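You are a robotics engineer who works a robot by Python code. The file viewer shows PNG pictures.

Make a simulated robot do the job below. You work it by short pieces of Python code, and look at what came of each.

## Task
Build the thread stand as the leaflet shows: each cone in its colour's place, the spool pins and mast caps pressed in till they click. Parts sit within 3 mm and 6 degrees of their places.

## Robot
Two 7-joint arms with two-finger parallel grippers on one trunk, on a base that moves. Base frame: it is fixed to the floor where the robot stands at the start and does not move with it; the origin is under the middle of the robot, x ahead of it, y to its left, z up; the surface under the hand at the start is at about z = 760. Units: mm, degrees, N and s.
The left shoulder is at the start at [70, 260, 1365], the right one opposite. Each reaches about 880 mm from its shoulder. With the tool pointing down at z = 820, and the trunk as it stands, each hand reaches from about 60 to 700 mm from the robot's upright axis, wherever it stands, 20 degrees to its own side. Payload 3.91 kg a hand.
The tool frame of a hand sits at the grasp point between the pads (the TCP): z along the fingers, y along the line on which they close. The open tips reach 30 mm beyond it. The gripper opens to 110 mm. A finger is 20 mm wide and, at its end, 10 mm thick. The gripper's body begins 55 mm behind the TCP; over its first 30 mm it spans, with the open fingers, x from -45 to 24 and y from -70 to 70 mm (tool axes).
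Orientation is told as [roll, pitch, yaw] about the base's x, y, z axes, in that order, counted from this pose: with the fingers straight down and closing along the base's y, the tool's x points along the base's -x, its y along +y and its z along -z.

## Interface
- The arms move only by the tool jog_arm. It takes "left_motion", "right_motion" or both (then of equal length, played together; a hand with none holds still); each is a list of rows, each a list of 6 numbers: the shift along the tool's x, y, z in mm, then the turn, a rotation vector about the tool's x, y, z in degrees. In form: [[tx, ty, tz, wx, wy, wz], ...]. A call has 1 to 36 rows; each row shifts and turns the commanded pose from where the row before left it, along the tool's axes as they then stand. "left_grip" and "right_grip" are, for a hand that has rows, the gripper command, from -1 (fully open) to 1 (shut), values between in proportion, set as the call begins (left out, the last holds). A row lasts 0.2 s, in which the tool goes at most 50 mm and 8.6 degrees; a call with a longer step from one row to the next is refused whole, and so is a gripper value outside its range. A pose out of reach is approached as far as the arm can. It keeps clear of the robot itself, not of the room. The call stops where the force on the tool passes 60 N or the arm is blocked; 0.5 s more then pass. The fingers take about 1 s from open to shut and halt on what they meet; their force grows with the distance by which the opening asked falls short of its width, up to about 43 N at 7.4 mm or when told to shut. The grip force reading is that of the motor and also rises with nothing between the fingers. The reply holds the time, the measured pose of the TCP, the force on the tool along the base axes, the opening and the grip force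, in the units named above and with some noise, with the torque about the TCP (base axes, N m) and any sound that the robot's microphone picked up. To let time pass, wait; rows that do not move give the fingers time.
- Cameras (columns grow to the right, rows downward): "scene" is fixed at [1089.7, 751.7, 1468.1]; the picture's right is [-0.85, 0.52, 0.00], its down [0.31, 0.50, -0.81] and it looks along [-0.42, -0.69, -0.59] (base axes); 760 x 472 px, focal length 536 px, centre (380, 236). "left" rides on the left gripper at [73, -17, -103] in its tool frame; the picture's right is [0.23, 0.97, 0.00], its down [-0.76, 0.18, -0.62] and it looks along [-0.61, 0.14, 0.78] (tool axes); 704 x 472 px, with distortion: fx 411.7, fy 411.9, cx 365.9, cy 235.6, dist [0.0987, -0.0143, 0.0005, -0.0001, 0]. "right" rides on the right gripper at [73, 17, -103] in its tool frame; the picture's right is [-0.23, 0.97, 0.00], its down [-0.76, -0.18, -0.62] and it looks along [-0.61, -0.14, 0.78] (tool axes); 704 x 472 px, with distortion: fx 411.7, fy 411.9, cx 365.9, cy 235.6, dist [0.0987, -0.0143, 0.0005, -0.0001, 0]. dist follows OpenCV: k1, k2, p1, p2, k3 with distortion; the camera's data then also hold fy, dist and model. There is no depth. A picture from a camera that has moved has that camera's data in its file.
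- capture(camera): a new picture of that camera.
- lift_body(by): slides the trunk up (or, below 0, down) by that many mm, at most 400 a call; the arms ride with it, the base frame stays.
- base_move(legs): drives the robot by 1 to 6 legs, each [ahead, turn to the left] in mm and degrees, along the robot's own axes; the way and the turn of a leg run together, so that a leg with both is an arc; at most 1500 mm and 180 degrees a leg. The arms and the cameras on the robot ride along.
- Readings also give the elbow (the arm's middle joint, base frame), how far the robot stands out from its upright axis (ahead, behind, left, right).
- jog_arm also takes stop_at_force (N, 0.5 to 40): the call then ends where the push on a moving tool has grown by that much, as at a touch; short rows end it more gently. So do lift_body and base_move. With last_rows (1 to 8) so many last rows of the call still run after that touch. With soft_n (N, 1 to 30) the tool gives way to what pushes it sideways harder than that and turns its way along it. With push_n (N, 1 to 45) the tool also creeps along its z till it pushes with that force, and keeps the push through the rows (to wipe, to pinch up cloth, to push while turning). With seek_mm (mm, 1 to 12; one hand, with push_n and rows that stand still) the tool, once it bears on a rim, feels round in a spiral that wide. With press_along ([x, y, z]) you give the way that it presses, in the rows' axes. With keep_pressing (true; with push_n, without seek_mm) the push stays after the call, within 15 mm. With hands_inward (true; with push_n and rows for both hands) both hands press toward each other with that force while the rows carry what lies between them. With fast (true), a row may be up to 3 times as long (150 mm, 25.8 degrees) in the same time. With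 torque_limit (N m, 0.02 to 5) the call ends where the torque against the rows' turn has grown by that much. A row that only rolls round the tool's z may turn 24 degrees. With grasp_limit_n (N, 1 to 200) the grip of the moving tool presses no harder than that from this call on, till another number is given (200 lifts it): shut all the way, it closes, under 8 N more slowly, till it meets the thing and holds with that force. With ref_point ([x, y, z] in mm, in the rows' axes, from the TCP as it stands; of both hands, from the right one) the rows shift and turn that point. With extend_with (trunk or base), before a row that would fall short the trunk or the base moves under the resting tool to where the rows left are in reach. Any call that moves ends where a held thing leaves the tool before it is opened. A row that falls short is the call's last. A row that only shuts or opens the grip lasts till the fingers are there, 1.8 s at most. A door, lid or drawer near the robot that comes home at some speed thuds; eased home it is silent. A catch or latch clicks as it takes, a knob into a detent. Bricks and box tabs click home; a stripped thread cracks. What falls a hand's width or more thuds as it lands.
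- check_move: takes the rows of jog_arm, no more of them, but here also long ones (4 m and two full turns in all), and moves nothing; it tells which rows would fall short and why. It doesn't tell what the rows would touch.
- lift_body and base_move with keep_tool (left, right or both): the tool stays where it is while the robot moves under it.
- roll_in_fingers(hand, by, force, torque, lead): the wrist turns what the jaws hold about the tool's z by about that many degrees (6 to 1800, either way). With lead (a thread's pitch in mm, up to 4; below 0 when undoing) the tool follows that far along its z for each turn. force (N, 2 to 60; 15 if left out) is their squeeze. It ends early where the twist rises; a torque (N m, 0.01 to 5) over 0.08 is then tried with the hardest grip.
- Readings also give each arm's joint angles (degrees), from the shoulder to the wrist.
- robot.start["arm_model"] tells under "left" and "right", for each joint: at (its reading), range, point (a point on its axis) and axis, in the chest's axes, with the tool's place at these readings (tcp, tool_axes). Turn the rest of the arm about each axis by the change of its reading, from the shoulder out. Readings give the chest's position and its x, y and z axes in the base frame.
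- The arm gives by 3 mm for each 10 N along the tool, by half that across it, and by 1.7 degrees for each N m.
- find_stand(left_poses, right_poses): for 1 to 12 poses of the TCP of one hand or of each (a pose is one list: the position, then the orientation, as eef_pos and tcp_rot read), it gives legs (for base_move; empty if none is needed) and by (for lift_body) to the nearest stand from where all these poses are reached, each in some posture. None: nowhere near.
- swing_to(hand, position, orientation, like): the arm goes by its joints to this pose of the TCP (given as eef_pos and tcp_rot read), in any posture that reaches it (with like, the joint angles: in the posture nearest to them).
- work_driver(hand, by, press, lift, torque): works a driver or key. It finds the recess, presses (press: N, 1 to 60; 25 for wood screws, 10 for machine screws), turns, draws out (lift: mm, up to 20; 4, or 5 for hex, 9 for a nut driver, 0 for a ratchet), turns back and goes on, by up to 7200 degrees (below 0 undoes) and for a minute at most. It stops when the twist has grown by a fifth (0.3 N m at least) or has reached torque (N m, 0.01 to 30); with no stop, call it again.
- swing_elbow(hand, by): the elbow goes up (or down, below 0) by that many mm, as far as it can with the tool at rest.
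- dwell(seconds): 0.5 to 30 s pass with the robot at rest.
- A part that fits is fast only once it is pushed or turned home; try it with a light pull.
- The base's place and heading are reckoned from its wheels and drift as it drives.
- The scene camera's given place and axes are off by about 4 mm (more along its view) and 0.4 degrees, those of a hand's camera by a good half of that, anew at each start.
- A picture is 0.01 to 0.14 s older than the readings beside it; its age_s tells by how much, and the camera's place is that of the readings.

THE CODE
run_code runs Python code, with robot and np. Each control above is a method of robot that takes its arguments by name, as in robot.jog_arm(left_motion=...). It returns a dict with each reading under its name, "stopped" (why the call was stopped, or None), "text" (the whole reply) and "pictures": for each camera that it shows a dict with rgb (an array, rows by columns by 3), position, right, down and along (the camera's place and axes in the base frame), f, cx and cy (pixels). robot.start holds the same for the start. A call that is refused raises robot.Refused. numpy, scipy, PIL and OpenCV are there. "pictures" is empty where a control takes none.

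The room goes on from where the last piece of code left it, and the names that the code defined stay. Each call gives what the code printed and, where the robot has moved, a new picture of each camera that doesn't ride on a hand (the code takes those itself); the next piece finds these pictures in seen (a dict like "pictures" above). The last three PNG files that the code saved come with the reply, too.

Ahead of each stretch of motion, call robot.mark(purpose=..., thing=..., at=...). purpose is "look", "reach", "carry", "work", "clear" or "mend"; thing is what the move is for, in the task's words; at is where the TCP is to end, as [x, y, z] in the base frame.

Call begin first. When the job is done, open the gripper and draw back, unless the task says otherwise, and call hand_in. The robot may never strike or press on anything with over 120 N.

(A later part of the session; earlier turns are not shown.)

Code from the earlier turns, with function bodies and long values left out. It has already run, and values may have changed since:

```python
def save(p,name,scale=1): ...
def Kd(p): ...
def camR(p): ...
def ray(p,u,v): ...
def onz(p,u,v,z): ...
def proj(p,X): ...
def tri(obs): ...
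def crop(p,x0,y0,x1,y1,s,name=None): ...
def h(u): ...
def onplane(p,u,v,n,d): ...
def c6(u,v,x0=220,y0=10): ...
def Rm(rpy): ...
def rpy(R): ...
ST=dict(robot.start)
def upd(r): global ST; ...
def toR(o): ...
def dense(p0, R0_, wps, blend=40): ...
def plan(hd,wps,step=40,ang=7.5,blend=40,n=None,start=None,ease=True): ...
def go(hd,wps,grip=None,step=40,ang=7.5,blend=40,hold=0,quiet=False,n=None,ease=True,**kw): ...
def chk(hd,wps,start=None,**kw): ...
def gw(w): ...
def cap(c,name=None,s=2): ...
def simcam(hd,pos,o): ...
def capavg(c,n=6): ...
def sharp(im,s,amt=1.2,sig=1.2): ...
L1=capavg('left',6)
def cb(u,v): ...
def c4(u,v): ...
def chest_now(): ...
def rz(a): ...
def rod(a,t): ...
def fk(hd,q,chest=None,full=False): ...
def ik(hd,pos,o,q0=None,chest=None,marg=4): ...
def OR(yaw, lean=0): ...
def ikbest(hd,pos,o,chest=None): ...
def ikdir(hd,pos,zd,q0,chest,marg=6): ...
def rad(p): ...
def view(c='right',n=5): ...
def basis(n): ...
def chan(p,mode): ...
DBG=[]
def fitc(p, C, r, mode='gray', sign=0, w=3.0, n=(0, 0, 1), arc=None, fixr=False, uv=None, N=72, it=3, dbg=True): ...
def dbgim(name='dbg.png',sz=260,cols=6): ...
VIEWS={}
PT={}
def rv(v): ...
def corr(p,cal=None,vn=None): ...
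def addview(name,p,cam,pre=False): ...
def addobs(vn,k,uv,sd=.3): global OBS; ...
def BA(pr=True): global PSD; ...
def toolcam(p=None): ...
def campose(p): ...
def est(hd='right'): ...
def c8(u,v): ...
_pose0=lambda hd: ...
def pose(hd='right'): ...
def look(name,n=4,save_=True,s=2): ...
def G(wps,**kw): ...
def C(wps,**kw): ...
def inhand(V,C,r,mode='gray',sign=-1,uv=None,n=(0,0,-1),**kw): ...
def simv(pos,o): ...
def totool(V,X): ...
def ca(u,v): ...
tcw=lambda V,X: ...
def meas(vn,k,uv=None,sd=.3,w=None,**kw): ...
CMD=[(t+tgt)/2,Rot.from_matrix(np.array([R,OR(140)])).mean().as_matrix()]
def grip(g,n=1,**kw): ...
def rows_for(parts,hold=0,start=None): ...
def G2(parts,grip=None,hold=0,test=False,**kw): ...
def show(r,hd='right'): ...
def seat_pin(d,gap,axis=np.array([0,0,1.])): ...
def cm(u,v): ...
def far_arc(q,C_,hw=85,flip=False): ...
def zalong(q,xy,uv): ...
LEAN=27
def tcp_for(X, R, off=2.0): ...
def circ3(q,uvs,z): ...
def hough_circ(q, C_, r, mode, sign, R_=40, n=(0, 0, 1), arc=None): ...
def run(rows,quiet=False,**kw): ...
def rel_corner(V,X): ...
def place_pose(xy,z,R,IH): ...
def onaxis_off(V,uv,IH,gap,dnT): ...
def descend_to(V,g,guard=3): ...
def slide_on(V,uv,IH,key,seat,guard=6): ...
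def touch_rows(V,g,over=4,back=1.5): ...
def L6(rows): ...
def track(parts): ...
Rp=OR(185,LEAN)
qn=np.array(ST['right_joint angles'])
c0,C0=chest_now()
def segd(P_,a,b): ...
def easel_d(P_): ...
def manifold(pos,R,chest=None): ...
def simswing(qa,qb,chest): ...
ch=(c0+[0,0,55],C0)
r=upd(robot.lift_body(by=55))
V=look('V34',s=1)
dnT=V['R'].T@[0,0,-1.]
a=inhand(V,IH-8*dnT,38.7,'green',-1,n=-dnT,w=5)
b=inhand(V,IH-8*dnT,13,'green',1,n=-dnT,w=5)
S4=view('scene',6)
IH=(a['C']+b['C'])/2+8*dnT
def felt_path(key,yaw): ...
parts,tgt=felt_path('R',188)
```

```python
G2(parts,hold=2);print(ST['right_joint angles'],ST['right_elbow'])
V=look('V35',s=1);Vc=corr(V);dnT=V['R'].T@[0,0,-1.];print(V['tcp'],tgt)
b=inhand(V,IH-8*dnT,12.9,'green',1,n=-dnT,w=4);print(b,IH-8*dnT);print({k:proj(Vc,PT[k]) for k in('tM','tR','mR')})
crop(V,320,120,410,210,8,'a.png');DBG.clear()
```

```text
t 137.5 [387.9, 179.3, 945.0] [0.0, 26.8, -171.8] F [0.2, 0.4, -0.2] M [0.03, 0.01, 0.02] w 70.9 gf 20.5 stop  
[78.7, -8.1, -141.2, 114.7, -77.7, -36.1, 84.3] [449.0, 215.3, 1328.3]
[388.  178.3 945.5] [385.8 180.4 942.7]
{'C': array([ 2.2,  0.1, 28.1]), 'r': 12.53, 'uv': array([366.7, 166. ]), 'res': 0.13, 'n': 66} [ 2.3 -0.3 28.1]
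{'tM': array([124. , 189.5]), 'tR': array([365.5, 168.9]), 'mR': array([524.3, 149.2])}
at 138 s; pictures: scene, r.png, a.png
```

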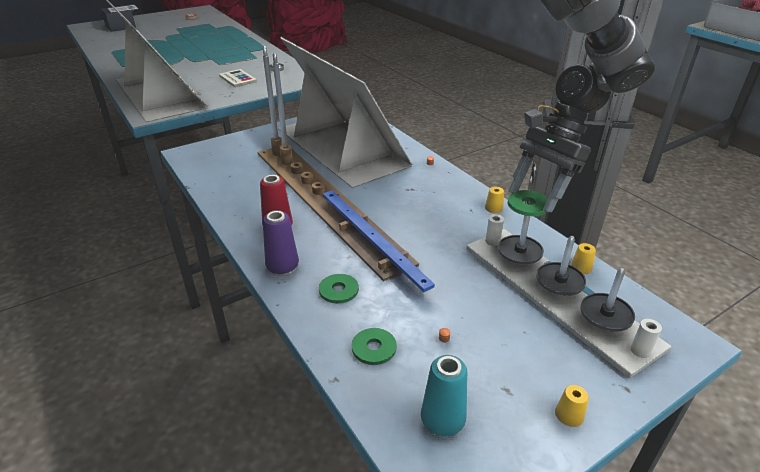

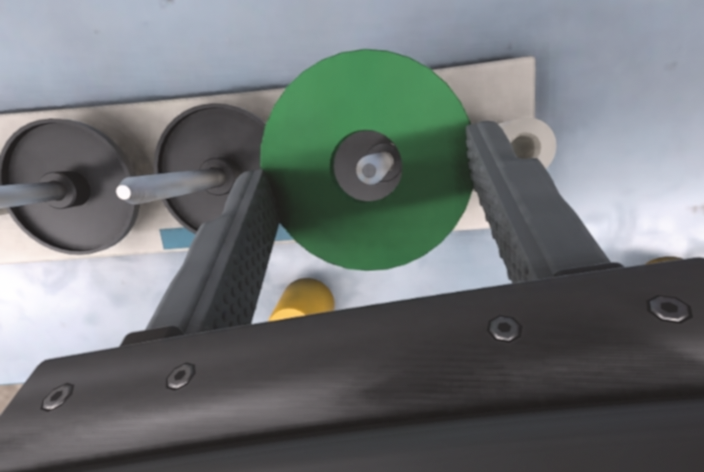

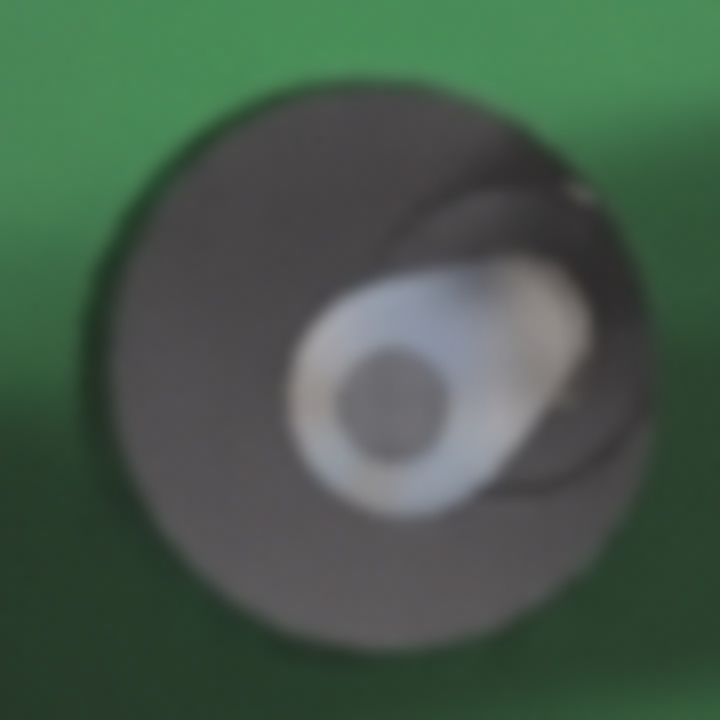

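```python
def felt_down(V,key,uv0=None,zb=822.):
    Vc=corr(V);dnT=V['R'].T@[0,0,-1.]
    ft=fitc(Vc,PT['t'+key],2.9,'gray',0,uv=uv0,w=3);print('tip',ft,PT['t'+key])
    gap=(totool(V,PT['t'+key])-IH)@dnT;lat=onaxis_off(V,ft['uv'],IH,gap,dnT)+V['R'].T@np.r_[(PT['s'+key]-PT['t'+key])[:2],0]*.8
    H=gap+PT['t'+key][2]-zb;print('offset',V['R']@lat,'H',H);assert np.linalg.norm(lat)<6
    w=np.array([.06,.12,.2,.22,.2,.13,.07])
    run([dnT*H*w[i]+(lat*(.6,.4)[i] if i<2 else 0) for i in range(7)]+[[0]])
felt_down(V,'R',(368.7,170.1))
V=look('V36',s=1);Vc=corr(V);crop(V,320,120,410,210,8,'a.png');t,R=pose();print(t+R@IH);DBG.clear()
```

```text
tip {'C': array([399.9, 181.5, 902.7]), 'r': 2.88, 'uv': array([368.7, 170.3]), 'res': 0.04, 'n': 72} [400.5 182.8 902.7]
offset [-3.4 -0.   0. ] H 91.40952302378219
t 139.4 [382.4, 179.4, 852.2] [-0.2, 26.7, -172.0] F [-0.7, 0.0, 0.1] M [0.01, 0.03, -0.01] w 70.9 gf 20.6 stop  
[397.7 182.  820.1]
at 139 s; pictures: scene, r.png, a.png
```

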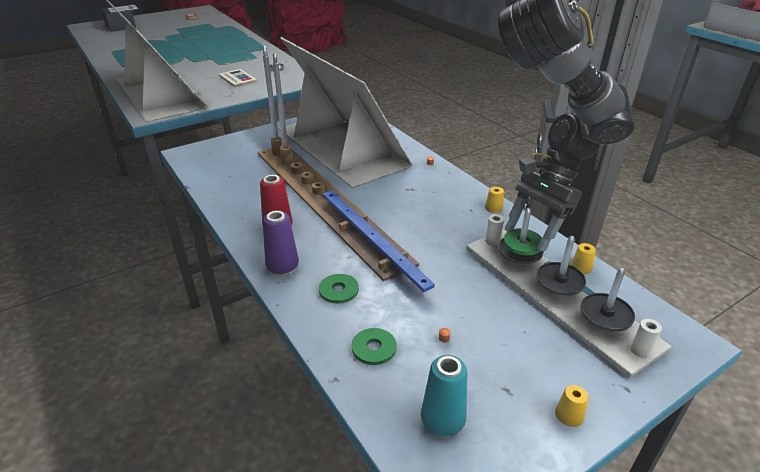

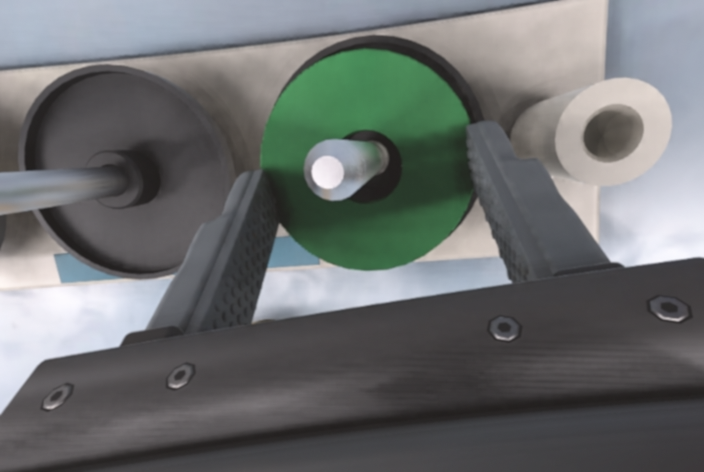

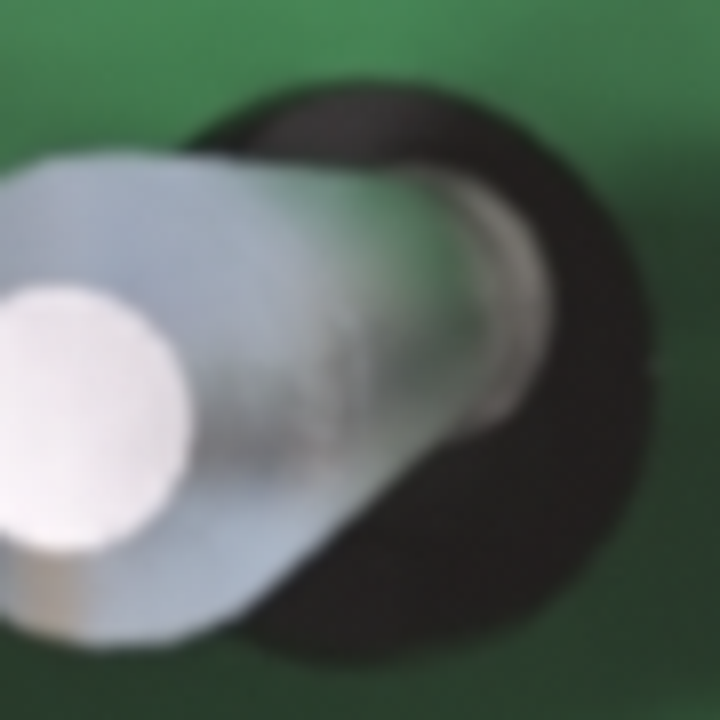

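```python
def hub_offset(V,key):
    Vc=corr(V);dnT=V['R'].T@[0,0,-1.]
    fp=fitc(Vc,np.r_[PT['s'+key][:2],816],6.1,'gray',-1,arc=[(-15,65)],w=8,fixr=True);print('pin foot',fp)
    fr=fitc(Vc,np.r_[fp['C'][:2],808],44.8,'gray',1,arc=[(-70,50)],w=4,fixr=True);print('rim',fr)
    out=[]
    for f_ in (fp,fr):
        if f_ is None: continue
        d=totool(V,f_['C'])-IH;lat=d-(d@dnT)*dnT;out.append(lat);print(V['R']@lat)
    dbgim();return out
offs=hub_offset(V,'R')
```

```text
pin foot {'C': array([400. , 180.3, 816. ]), 'r': 6.1, 'uv': array([372.8, 157.9]), 'res': 0.08, 'n': 26}
rim {'C': array([399.9, 180.9, 808. ]), 'r': 44.8, 'uv': array([373. , 157.6]), 'res': 0.04, 'n': 16}
[ 2.3 -1.7 -0. ]
[ 2.2 -1.1 -0. ]
at 139 s; pictures: dbg.png
```

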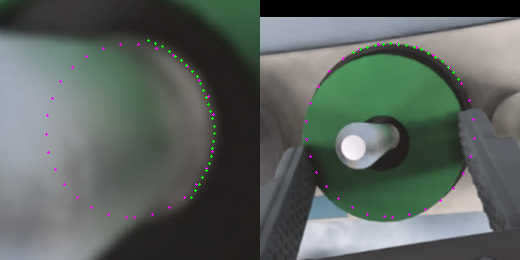

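```python
def felt_seat(V,lat):
    dnT=V['R'].T@[0,0,-1.];z=(V['tcp']+V['R']@IH)[2];H=z-807
    n=int(np.ceil((H-1)/2.2))
    r=run([lat*.7+dnT*.3,lat*.3+dnT*.7]+[dnT*(H-1)/n]*n+[[0]],stop_at_force=2);t,R=pose();print('felt bottom',t+R@IH)
felt_seat(V,np.mean(offs,0))
V=look('V37',s=1);S4=view('scene',6);crop(S4,480,195,570,275,9,'a.png')
```

```text
t 141.4 [384.1, 179.0, 839.5] [-0.1, 26.7, -171.9] F [-0.8, -0.9, 0.7] M [-0.01, -0.02, 0.01] w 70.9 gf 20.6 stop  
felt bottom [399.1 180.8 807.7]
at 141 s; pictures: scene, r.png, a.png
```

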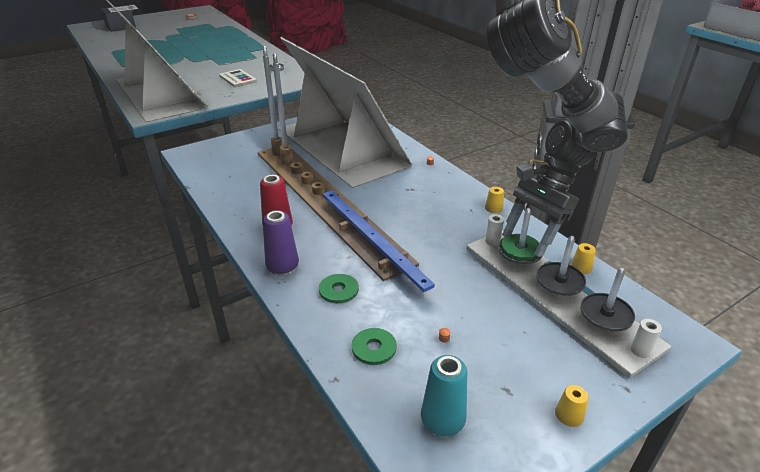

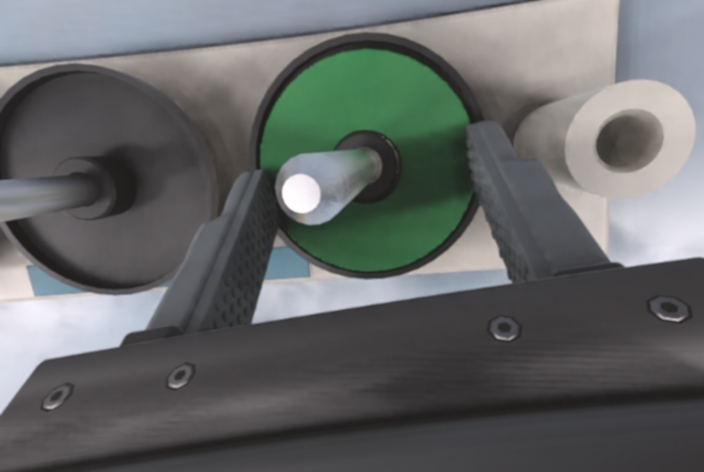

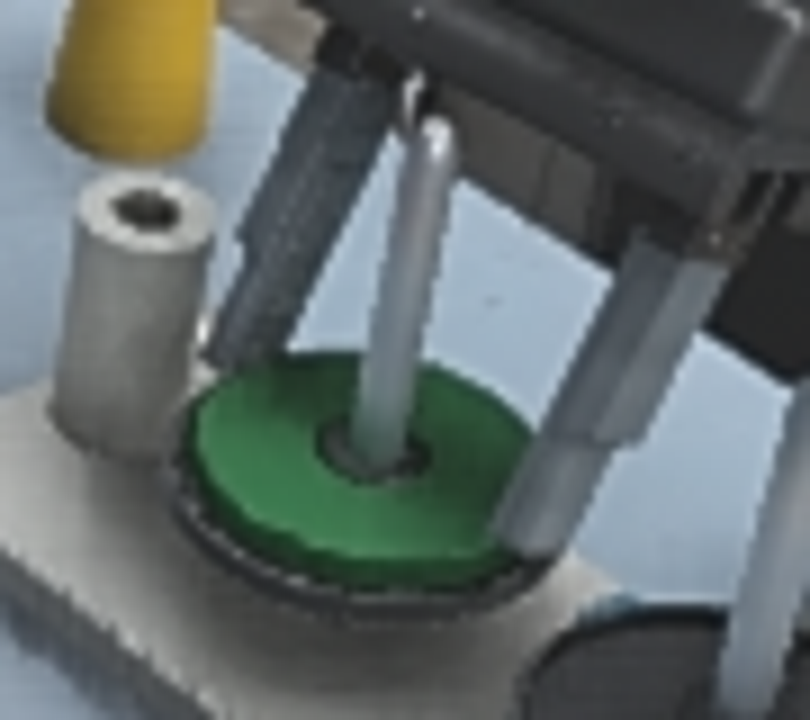

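```python
robot.mark(purpose='clear',thing='felt',at=[384,179,970])
grip(gw(85));V=look('V38',save_=False);save(V,'a.png',1);Vc=corr(V)
fh=fitc(Vc,np.r_[PT['sR'][:2],812],38.6,'green',-1,w=5,arc=[(-90,70),(70,40)]);print('felt on R',fh);DBG.clear()
p0=CMD[0].copy()
Rd=OR(200,LEAN);g=tcp_for(np.r_[PT['felt2'][:2],762.5],Rd,1.5);tgt=g+[0,0,28]
robot.mark(purpose='reach',thing='felt',at=[float(x) for x in g])
parts=[([(p0+[0,0,130],None),(np.r_[tgt[:2]+[-50,25],960],Rd),(tgt+[0,0,40],Rd),(tgt,Rd)],dict(blend=[20,100,20],step=45))]
if G2(parts+[([(g-[0,0,4],None)],dict(step=45))],test=True):
    G2(parts,hold=2);V=look('V39',s=1);Vc=corr(V);print(V['tcp'],tgt,ST['right_joint angles'],ST['right_elbow'])
    f=hough_circ(Vc,PT['felt2'],38.5,'green',-1);print(f,PT['felt2']);DBG.clear()
```

```text
t 142.1 [385.5, 179.2, 838.7] [-0.1, 26.7, -171.9] F [0.0, 0.1, 0.9] M [-0.03, 0.01, 0.02] w 84.7 gf 0.1 stop  
felt on R {'C': array([398.5, 181.7, 812. ]), 'r': 39.1, 'uv': array([365.3, 169.2]), 'res': 0.04, 'n': 43}
16 every row is in reach
t 145.6 [744.6, 54.4, 822.7] [0.0, 27.0, -160.0] F [-0.2, 0.4, -0.8] M [-0.03, 0.03, -0.01] w 84.7 gf 0.1 stop  
[745.   54.5 823.1] [744.1  54.3 821.8] [57.7, 47.9, -120.9, 69.4, -14.9, -25.3, -39.2] [614.7, -109.5, 1267.2]
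{'C': array([749.2,  56.4, 769.2]), 'r': 38.63, 'uv': array([377. , 186.1]), 'res': 0.05, 'n': 72, 'score': 0.97} [749.9  56.5 769.2]
at 146 s; pictures: scene, a.png, r.png
```

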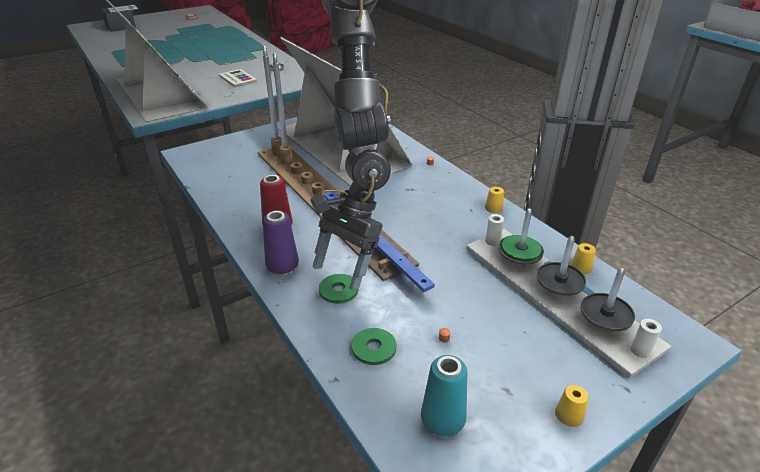

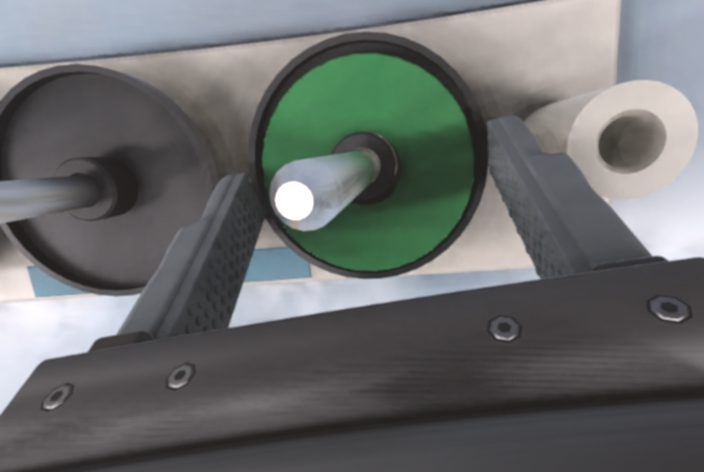

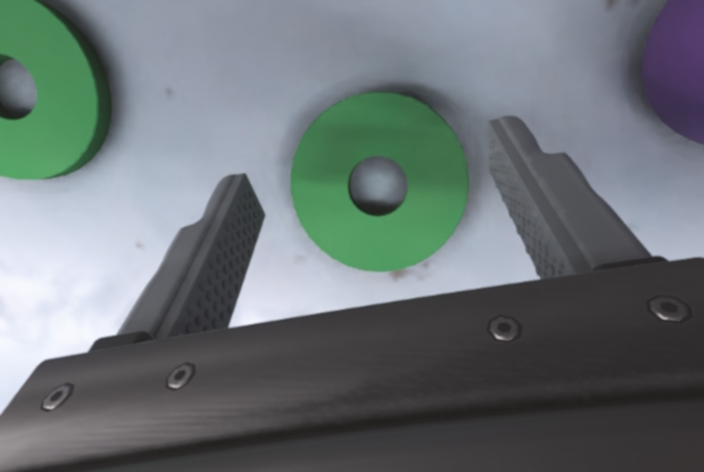

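```python
def pick_felt(V,f,Rd,off=1.):
    g=tcp_for(np.r_[f['C'][:2],761.5],Rd,off);run(touch_rows(V,g),right_grip=gw(94),stop_at_force=2.5,last_rows=1)
    W=look('tmp',save_=False,n=2);f1=hough_circ(corr(W),f['C'],38.6,'green',-1,R_=15);rc=rel_corner(W,f1['C']);print('before grip',rc)
    if abs(rc[0]-off)>5 or abs(rc[1])>6: return None
    grip(1,grasp_limit_n=20)
    W=look('tmp',s=1);f1=hough_circ(corr(W),f1['C'],38.6,'green',-1,R_=15);print('gripped',rel_corner(W,f1['C']),f1['r']);DBG.clear();del VIEWS['tmp']
    return totool(W,f1['C']-[0,0,8])
IH=pick_felt(V,f,Rd);print(IH)
def carry_felt(key,yaw,mids):
    Rp=OR(yaw,LEAN);tgt=place_pose(PT['t'+key],PT['t'+key][2]+9,Rp,IH);p0=CMD[0].copy()
    robot.mark(purpose='carry',thing='felt',at=[float(x) for x in tgt-[0,0,104]])
    parts=[([(p0+[0,0,15],None)],dict(step=15,ease=False)),([(p0+[0,0,110],None)]+[(m,Rp) for m in mids]+[(tgt+[0,0,28],Rp),(tgt,Rp)],dict(blend=[45]+[70]*len(mids)+[14],step=42))]
    G2(parts,hold=2);return tgt
if IH is not None and ST['right_width']>66:
    tgt=carry_felt('M',190,[(520,230,975)])
    V=look('V40',save_=False);save(V,'b.png',1);Vc=corr(V);dnT=V['R'].T@[0,0,-1.];print(V['tcp'],tgt,proj(Vc,PT['tM']))
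    a=inhand(V,IH-8*dnT,38.7,'green',-1,n=-dnT,w=5);print(a,IH-8*dnT);crop(V,320,130,410,220,8,'a.png');DBG.clear()
```

```text
t 148.7 [742.2, 56.5, 792.5] [0.1, 26.9, -160.0] F [-0.1, -0.3, -0.1] M [0.02, 0.02, -0.03] w 94.2 gf 0.1 stop  ['a touch in row 10; it went on from row 12']
before grip [1.5 2.2 7.4]
t 150.5 [741.9, 56.1, 792.9] [0.0, 27.3, -160.0] F [0.4, -0.3, 0.8] M [-0.04, -0.01, -0.01] w 71.1 gf 16.8 stop  
gripped [ 6.6 -0.7  6.7] 38.79
[-4.7 -0.7 34.2]
t 154.6 [385.5, 281.0, 942.3] [-0.1, 27.1, -170.0] F [0.0, -0.2, -0.3] M [-0.03, -0.02, 0.02] w 71.1 gf 16.5 stop  
[385.1 280.4 942.7] [385.7 283.3 944.3] [363.8 171.8]
{'C': array([-1.2, -0.7, 27. ]), 'r': 38.67, 'uv': array([366.8, 176. ]), 'res': 0.09, 'n': 59} [-1.  -0.7 27.1]
at 155 s; pictures: scene, r.png, b.png, a.png
```

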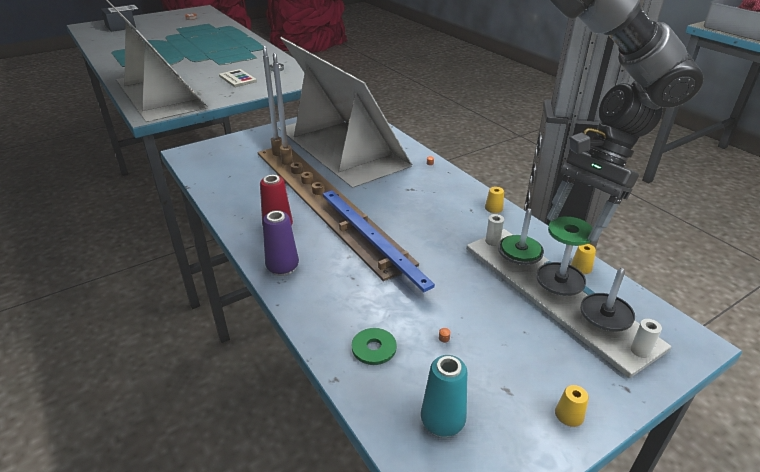

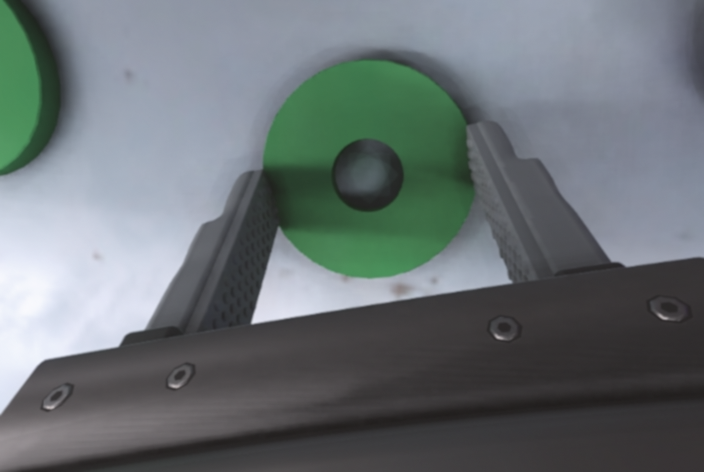

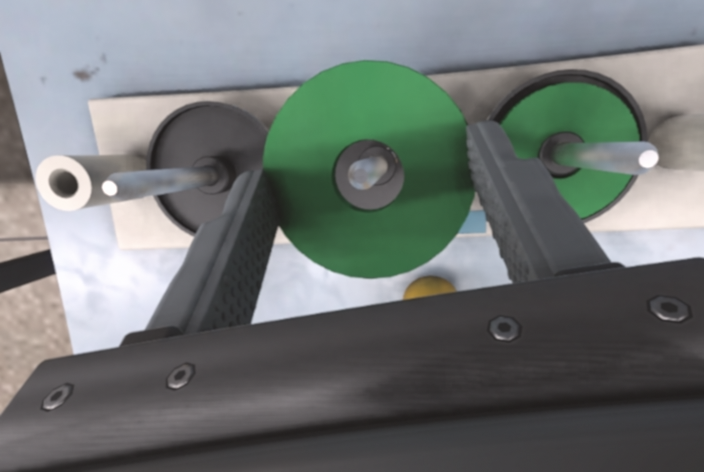

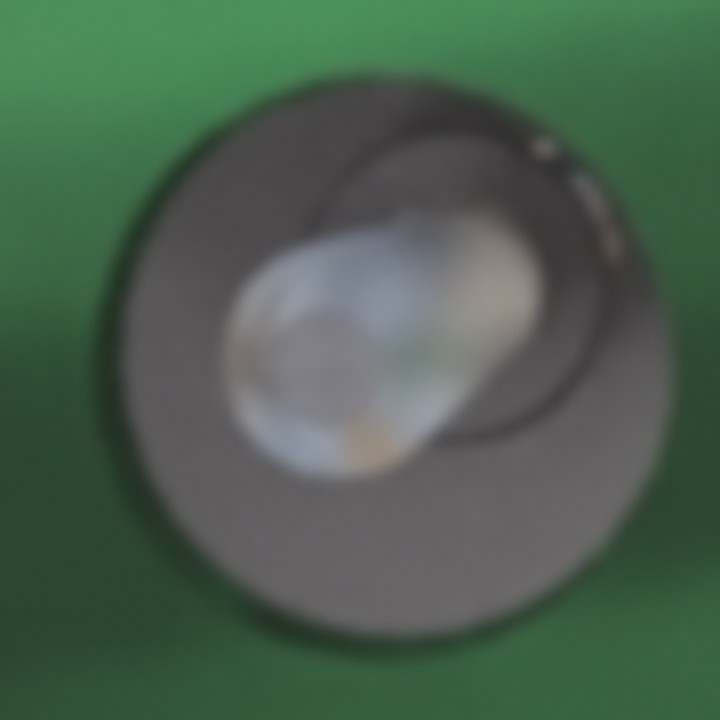

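```python
IH=a['C']+8*dnT
felt_down(V,'M',(359.6,175.6),zb=823)
V=look('V41',s=1);t,R=pose();print(t+R@IH);DBG.clear();offs=hub_offset(V,'M')
```

```text
tip {'C': array([395.2, 287.3, 902.7]), 'r': 2.88, 'uv': array([360.4, 175.6]), 'res': 0.09, 'n': 62} [396.7 285.9 902.7]
offset [-1.8  4.9  0. ] H 87.09912381541221
t 156.5 [383.7, 286.5, 855.4] [-0.2, 27.1, -170.0] F [-0.3, -0.5, 1.2] M [0.01, -0.01, 0.02] w 71.1 gf 16.5 stop  
[394.9 288.3 823.3]
pin foot {'C': array([395.9, 287.5, 816. ]), 'r': 6.1, 'uv': array([372.8, 170.7]), 'res': 0.12, 'n': 26}
rim {'C': array([395.8, 288.1, 808. ]), 'r': 44.8, 'uv': array([372.9, 170.1]), 'res': 0.04, 'n': 18}
[ 1.  -0.8 -0. ]
[ 0.8 -0.2 -0. ]
at 157 s; pictures: scene, r.png, dbg.png
```

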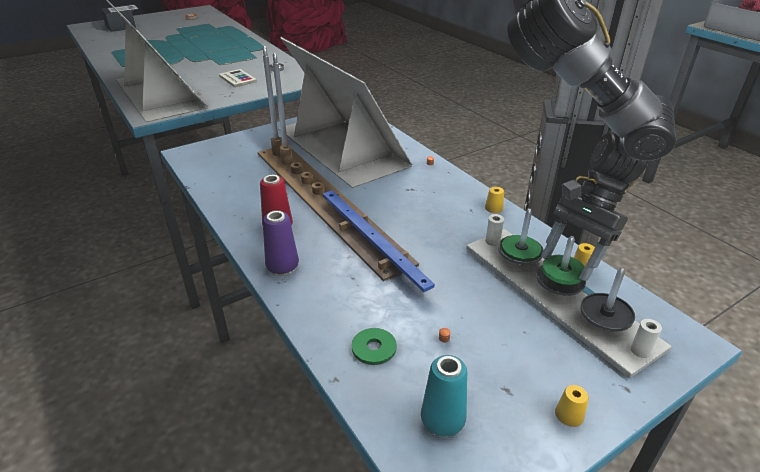

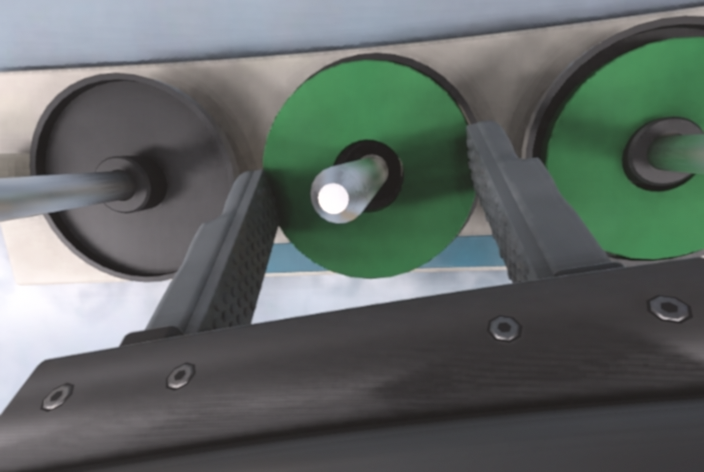

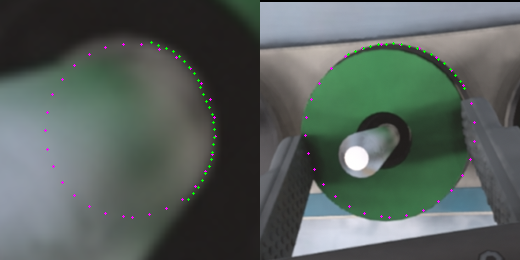

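```python
felt_seat(V,np.mean(offs,0));t,R=pose()
if (t+R@IH)[2]<810:
    robot.mark(purpose='clear',thing='felt',at=[384,286,970])
    grip(gw(85));V=look('V42',s=1);Vc=corr(V)
    fh=fitc(Vc,np.r_[PT['sM'][:2],812],38.6,'green',-1,w=5,arc=[(-90,70),(70,40)]);print('felt on M',fh);DBG.clear()
p0=CMD[0].copy()
Rd=OR(210,LEAN);g=tcp_for(np.r_[PT['felt3'][:2],762.5],Rd,1.);tgt=g+[0,0,28]
parts=[([(p0+[0,0,130],None),(np.r_[tgt[:2]+[-50,8],950],Rd),(tgt+[0,0,40],Rd),(tgt,Rd)],dict(blend=[20,100,20],step=45))]
G2(parts+[([(g-[0,0,4],None)],dict(step=45))],test=True)
```

```text
t 158.7 [384.8, 285.4, 838.6] [-0.1, 27.2, -170.0] F [0.3, -0.1, 0.4] M [0.01, 0.02, 0.0] w 71.1 gf 16.6 stop  
felt bottom [395.9 287.7 807.5]
t 159.4 [385.2, 285.9, 839.6] [-0.1, 27.2, -170.0] F [-0.1, -0.1, 0.7] M [0.0, 0.01, -0.01] w 85.2 gf 0.1 stop  
felt on M {'C': array([396. , 288.7, 812. ]), 'r': 38.84, 'uv': array([365.8, 175.1]), 'res': 0.07, 'n': 43}
15 every row is in reach
at 159 s; pictures: scene, r.png
```

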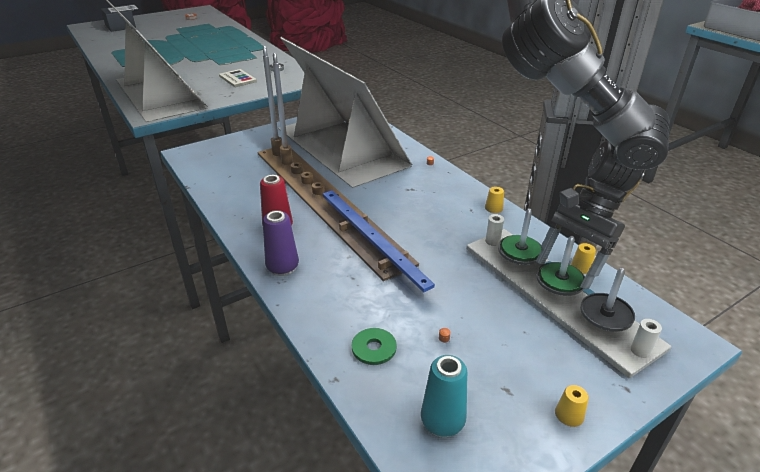

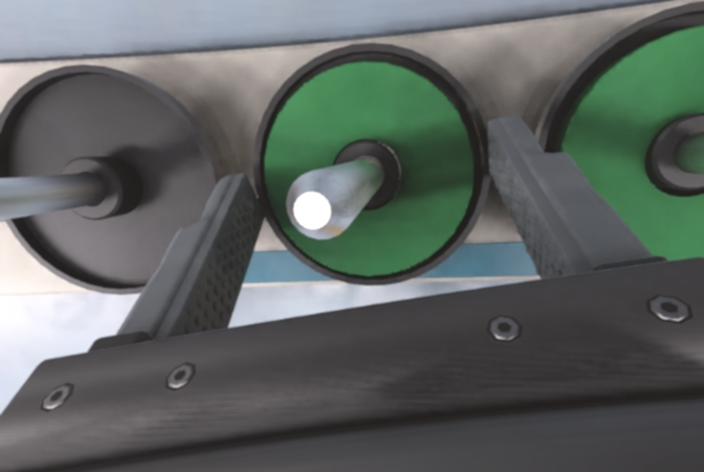

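```python
robot.mark(purpose='reach',thing='felt',at=[float(x) for x in g])
G2(parts,hold=2);V=look('V43',save_=False);Vc=corr(V);print(V['tcp'],tgt,ST['right_joint angles'],ST['chest position'])
f=hough_circ(Vc,PT['felt3'],38.5,'green',-1);print(f,PT['felt3']);DBG.clear()
IH=None
if f['score']>.7 and np.linalg.norm(f['C']-PT['felt3'])<4:
    IH=pick_felt(V,f,Rd);print(IH)
else: save(V,'r.png')
if IH is not None and ST['right_width']>66:
    tgt=carry_felt('L',195,[(540,350,975)])
    V=look('V44',save_=False);save(V,'b.png',1);Vc=corr(V);dnT=V['R'].T@[0,0,-1.];print(V['tcp'],tgt,proj(Vc,PT['tL']))
    a=inhand(V,IH-8*dnT,38.7,'green',-1,n=-dnT,w=5);print(a,IH-8*dnT);crop(V,320,130,410,220,8,'a.png');DBG.clear()
```

```text
t 162.9 [761.6, 217.1, 821.9] [0.2, 27.1, -150.2] F [0.4, -0.1, 0.7] M [-0.02, 0.0, 0.0] w 85.2 gf 0.0 stop  
[761.9 216.7 822.2] [760.3 217.2 821.8] [59.8, 25.7, -122.1, 40.1, -21.0, -8.8, -42.1] [26.8, 12.1, 1426.4]
{'C': array([765.4, 220. , 769.2]), 'r': 38.6, 'uv': array([375.1, 186.8]), 'res': 0.04, 'n': 72, 'score': 0.97} [765.3 220.  769.2]
t 166.0 [758.2, 217.2, 792.3] [0.2, 27.1, -150.2] F [-0.6, -0.6, -0.1] M [-0.02, -0.03, -0.02] w 94.3 gf 0.0 stop  ['a touch in row 10; it went on from row 12']
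before grip [2.  1.  7.5]
t 168.2 [757.9, 217.5, 792.6] [0.1, 27.0, -149.8] F [0.6, -0.1, 0.5] M [0.0, -0.03, -0.03] w 71.1 gf 16.4 stop  
gripped [ 5.5 -0.5  7.7] 38.8
[-5.2 -0.5 32.7]
t 172.2 [380.1, 390.3, 941.5] [0.0, 27.1, -164.9] F [-0.1, -0.1, -0.3] M [0.02, 0.03, -0.01] w 71.1 gf 17.0 stop  
[380.2 389.9 941.9] [381.9 389.2 943.3] [373.3 171.7]
{'C': array([-1.6, -0.5, 25.6]), 'r': 38.63, 'uv': array([367.5, 179. ]), 'res': 0.05, 'n': 58} [-1.6 -0.5 25.6]
at 172 s; pictures: scene, r.png, b.png, a.png
```

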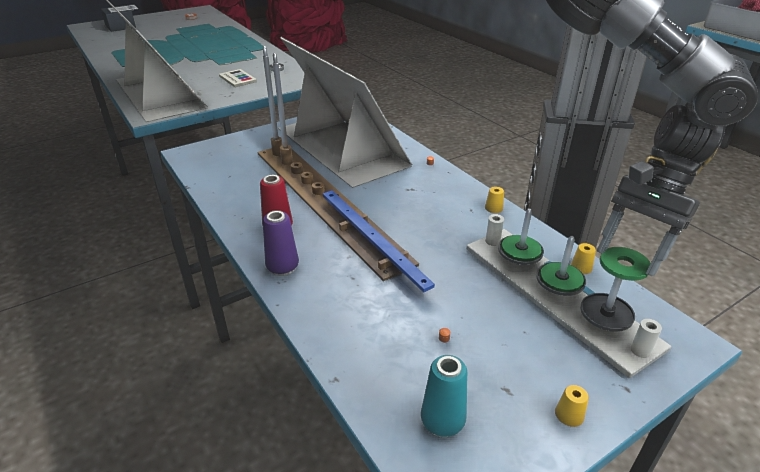

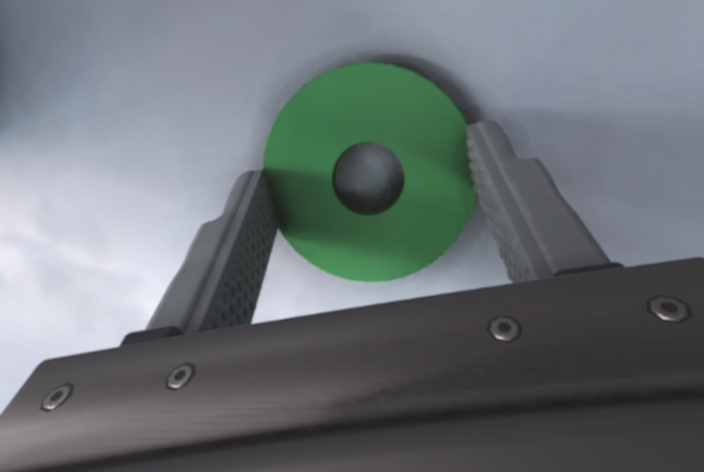

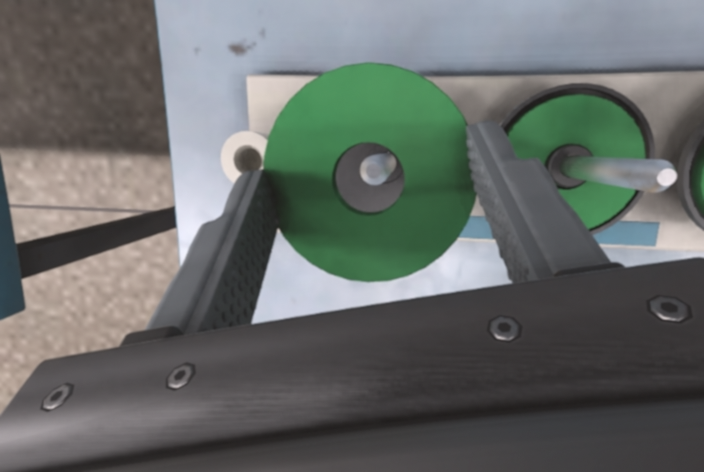

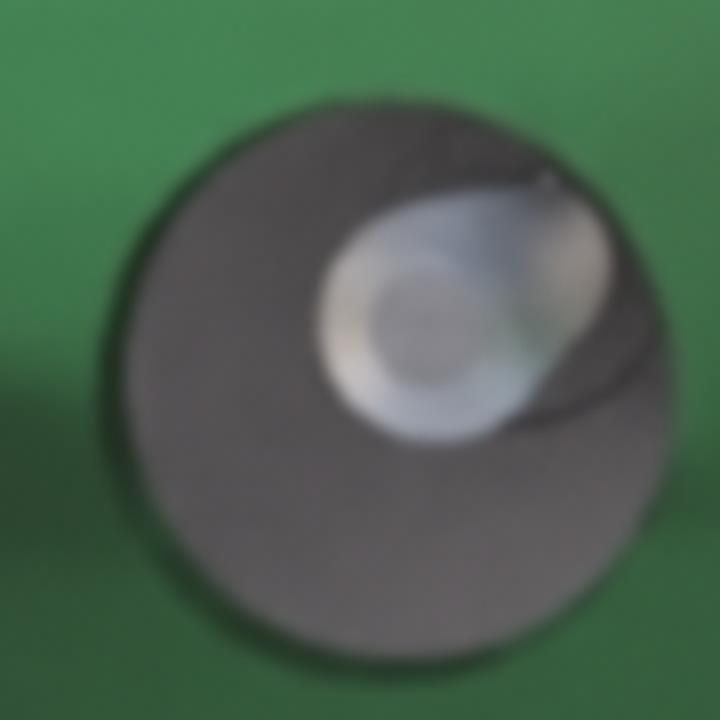

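```python
IH=a['C']+8*dnT
felt_down(V,'L',(373,170.3),zb=823)
V=look('V45',save_=False);t,R=pose();print(t+R@IH);DBG.clear();offs=hub_offset(V,'L')
if len(offs)==2 and np.linalg.norm(offs[0]-offs[1])<1.5:
    felt_seat(V,np.mean(offs,0));t,R=pose()
    if (t+R@IH)[2]<810:
        robot.mark(purpose='clear',thing='felt',at=[382,390,970])
        grip(gw(85));V=look('V46',s=1);Vc=corr(V)
        fh=fitc(Vc,np.r_[PT['sL'][:2],812],38.6,'green',-1,w=5,arc=[(-90,70),(70,40)]);print('felt on L',fh);DBG.clear()
print({k:PT[k] for k in('y1','y2','y3','teal','red','purple')})
q=corr(L1);f=fitc(q,PT['y3'],16,'gray',0,w=6);print('top',f);DBG.clear()
S4=view('scene',6);crop(S4,480,170,680,440,4,'a.png')
```

```text
tip {'C': array([392.3, 392.3, 902.8]), 'r': 3.13, 'uv': array([373.5, 170.1]), 'res': 0.09, 'n': 61} [391.6 392.4 902.8]
offset [ 2.1 -1.  -0. ] H 87.38427254283886
t 174.0 [382.7, 390.0, 856.2] [-0.1, 27.1, -164.9] F [0.3, -0.3, -0.9] M [0.01, 0.0, 0.0] w 71.1 gf 17.0 stop  
[392.8 392.8 824.7]
pin foot {'C': array([392. , 391.8, 816. ]), 'r': 6.1, 'uv': array([373.9, 178. ]), 'res': 0.1, 'n': 26}
rim {'C': array([392.2, 392.5, 808. ]), 'r': 44.8, 'uv': array([373.9, 176.2]), 'res': 0.07, 'n': 18}
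[-0.8 -1.  -0. ]
[-0.7 -0.3 -0. ]
t 175.8 [381.8, 388.3, 847.9] [0.0, 27.1, -164.9] F [-0.3, 0.3, 0.0] M [-0.01, 0.01, -0.02] w 71.1 gf 16.8 stop stopped in row 7 (right hand): the force on the tool changed by as much as was asked; the commanded  
felt bottom [392.4 391.1 817.1]
{'y1': array([297.9, -10.8, 811.1]), 'y2': array([287.9, 251.9, 811.1]), 'y3': array([574.5, 490.2, 811.1]), 'teal': array([749.1, 399.6, 888.9]), 'red': array([ 772.1, -201. ,  888.8]), 'purple': array([817.2, -65.3, 888.8])}
top {'C': array([574.4, 489.5, 811.1]), 'r': 15.61, 'uv': array([618.5, 105.8]), 'res': 0.2, 'n': 58}
at 176 s; pictures: scene, dbg.png, a.png
```

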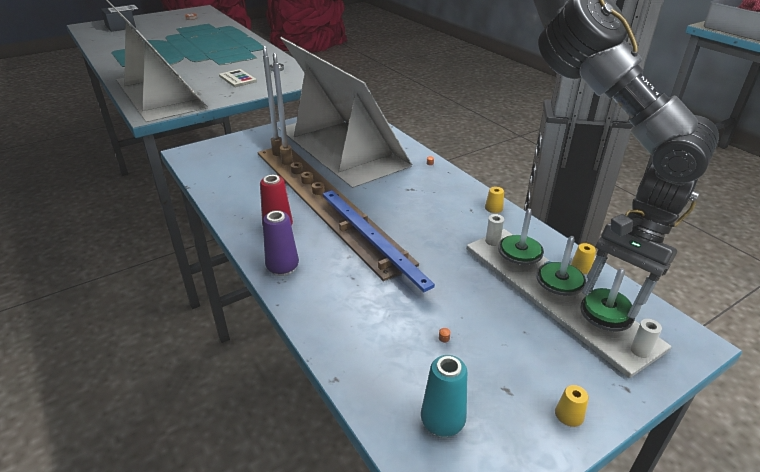

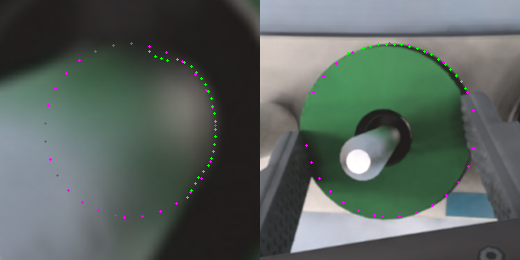

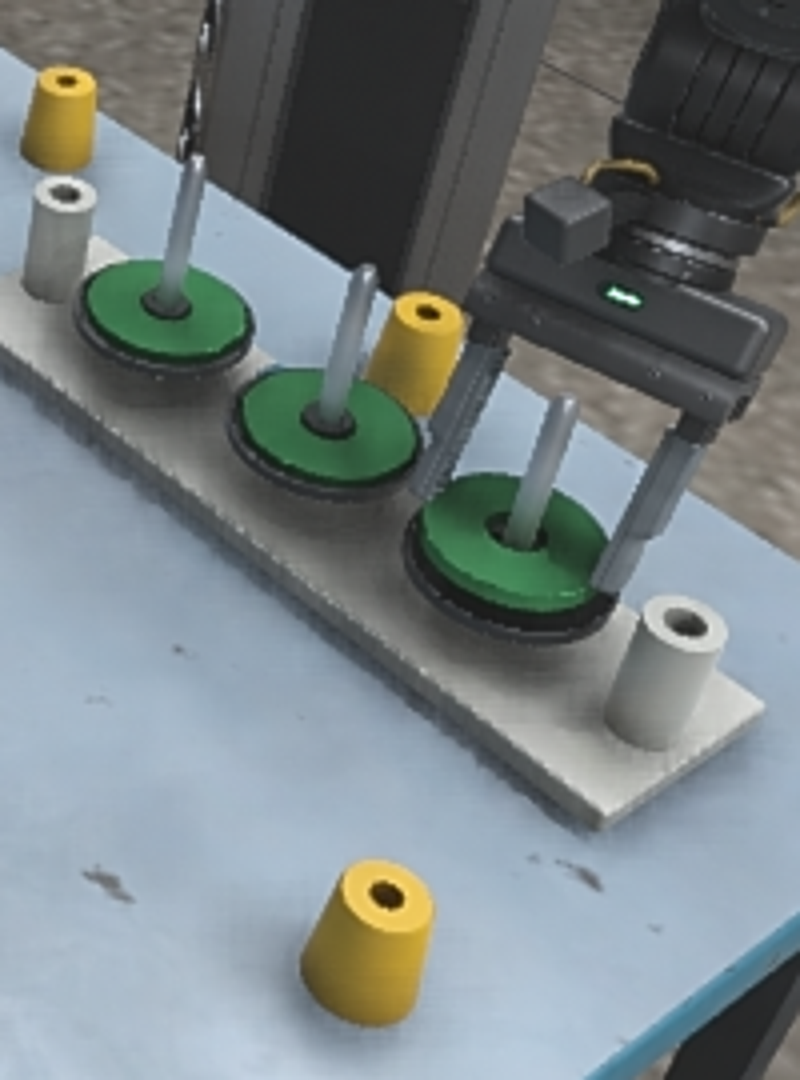

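```python
V=look('V47',s=2);dnT=V['R'].T@[0,0,-1.]
a=inhand(V,IH-8*dnT,38.7,'green',-1,n=-dnT,w=5);b=inhand(V,IH-8*dnT,12.9,'green',1,n=-dnT,w=3,arc=[(0,100)]);print(a,b,IH-8*dnT)
offs=hub_offset(V,'L');crop(V,320,130,410,220,8,'a.png')
```

```text
{'C': array([-1.7, -0.6, 25.5]), 'r': 38.91, 'uv': array([367.4, 179.2]), 'res': 0.06, 'n': 58} {'C': array([-1.8, -0.5, 25.5]), 'r': 13.0, 'uv': array([367.7, 179.3]), 'res': 0.04, 'n': 40} [-1.6 -0.5 25.6]
pin foot {'C': array([391.2, 392.3, 816. ]), 'r': 6.1, 'uv': array([366.4, 180.1]), 'res': 0.09, 'n': 22}
rim {'C': array([391.7, 392.7, 808. ]), 'r': 44.8, 'uv': array([367.6, 177.3]), 'res': 0.04, 'n': 18}
[-1.2  1.3  0. ]
[-0.7  1.6  0. ]
at 176 s; pictures: r.png, dbg.png, a.png
```

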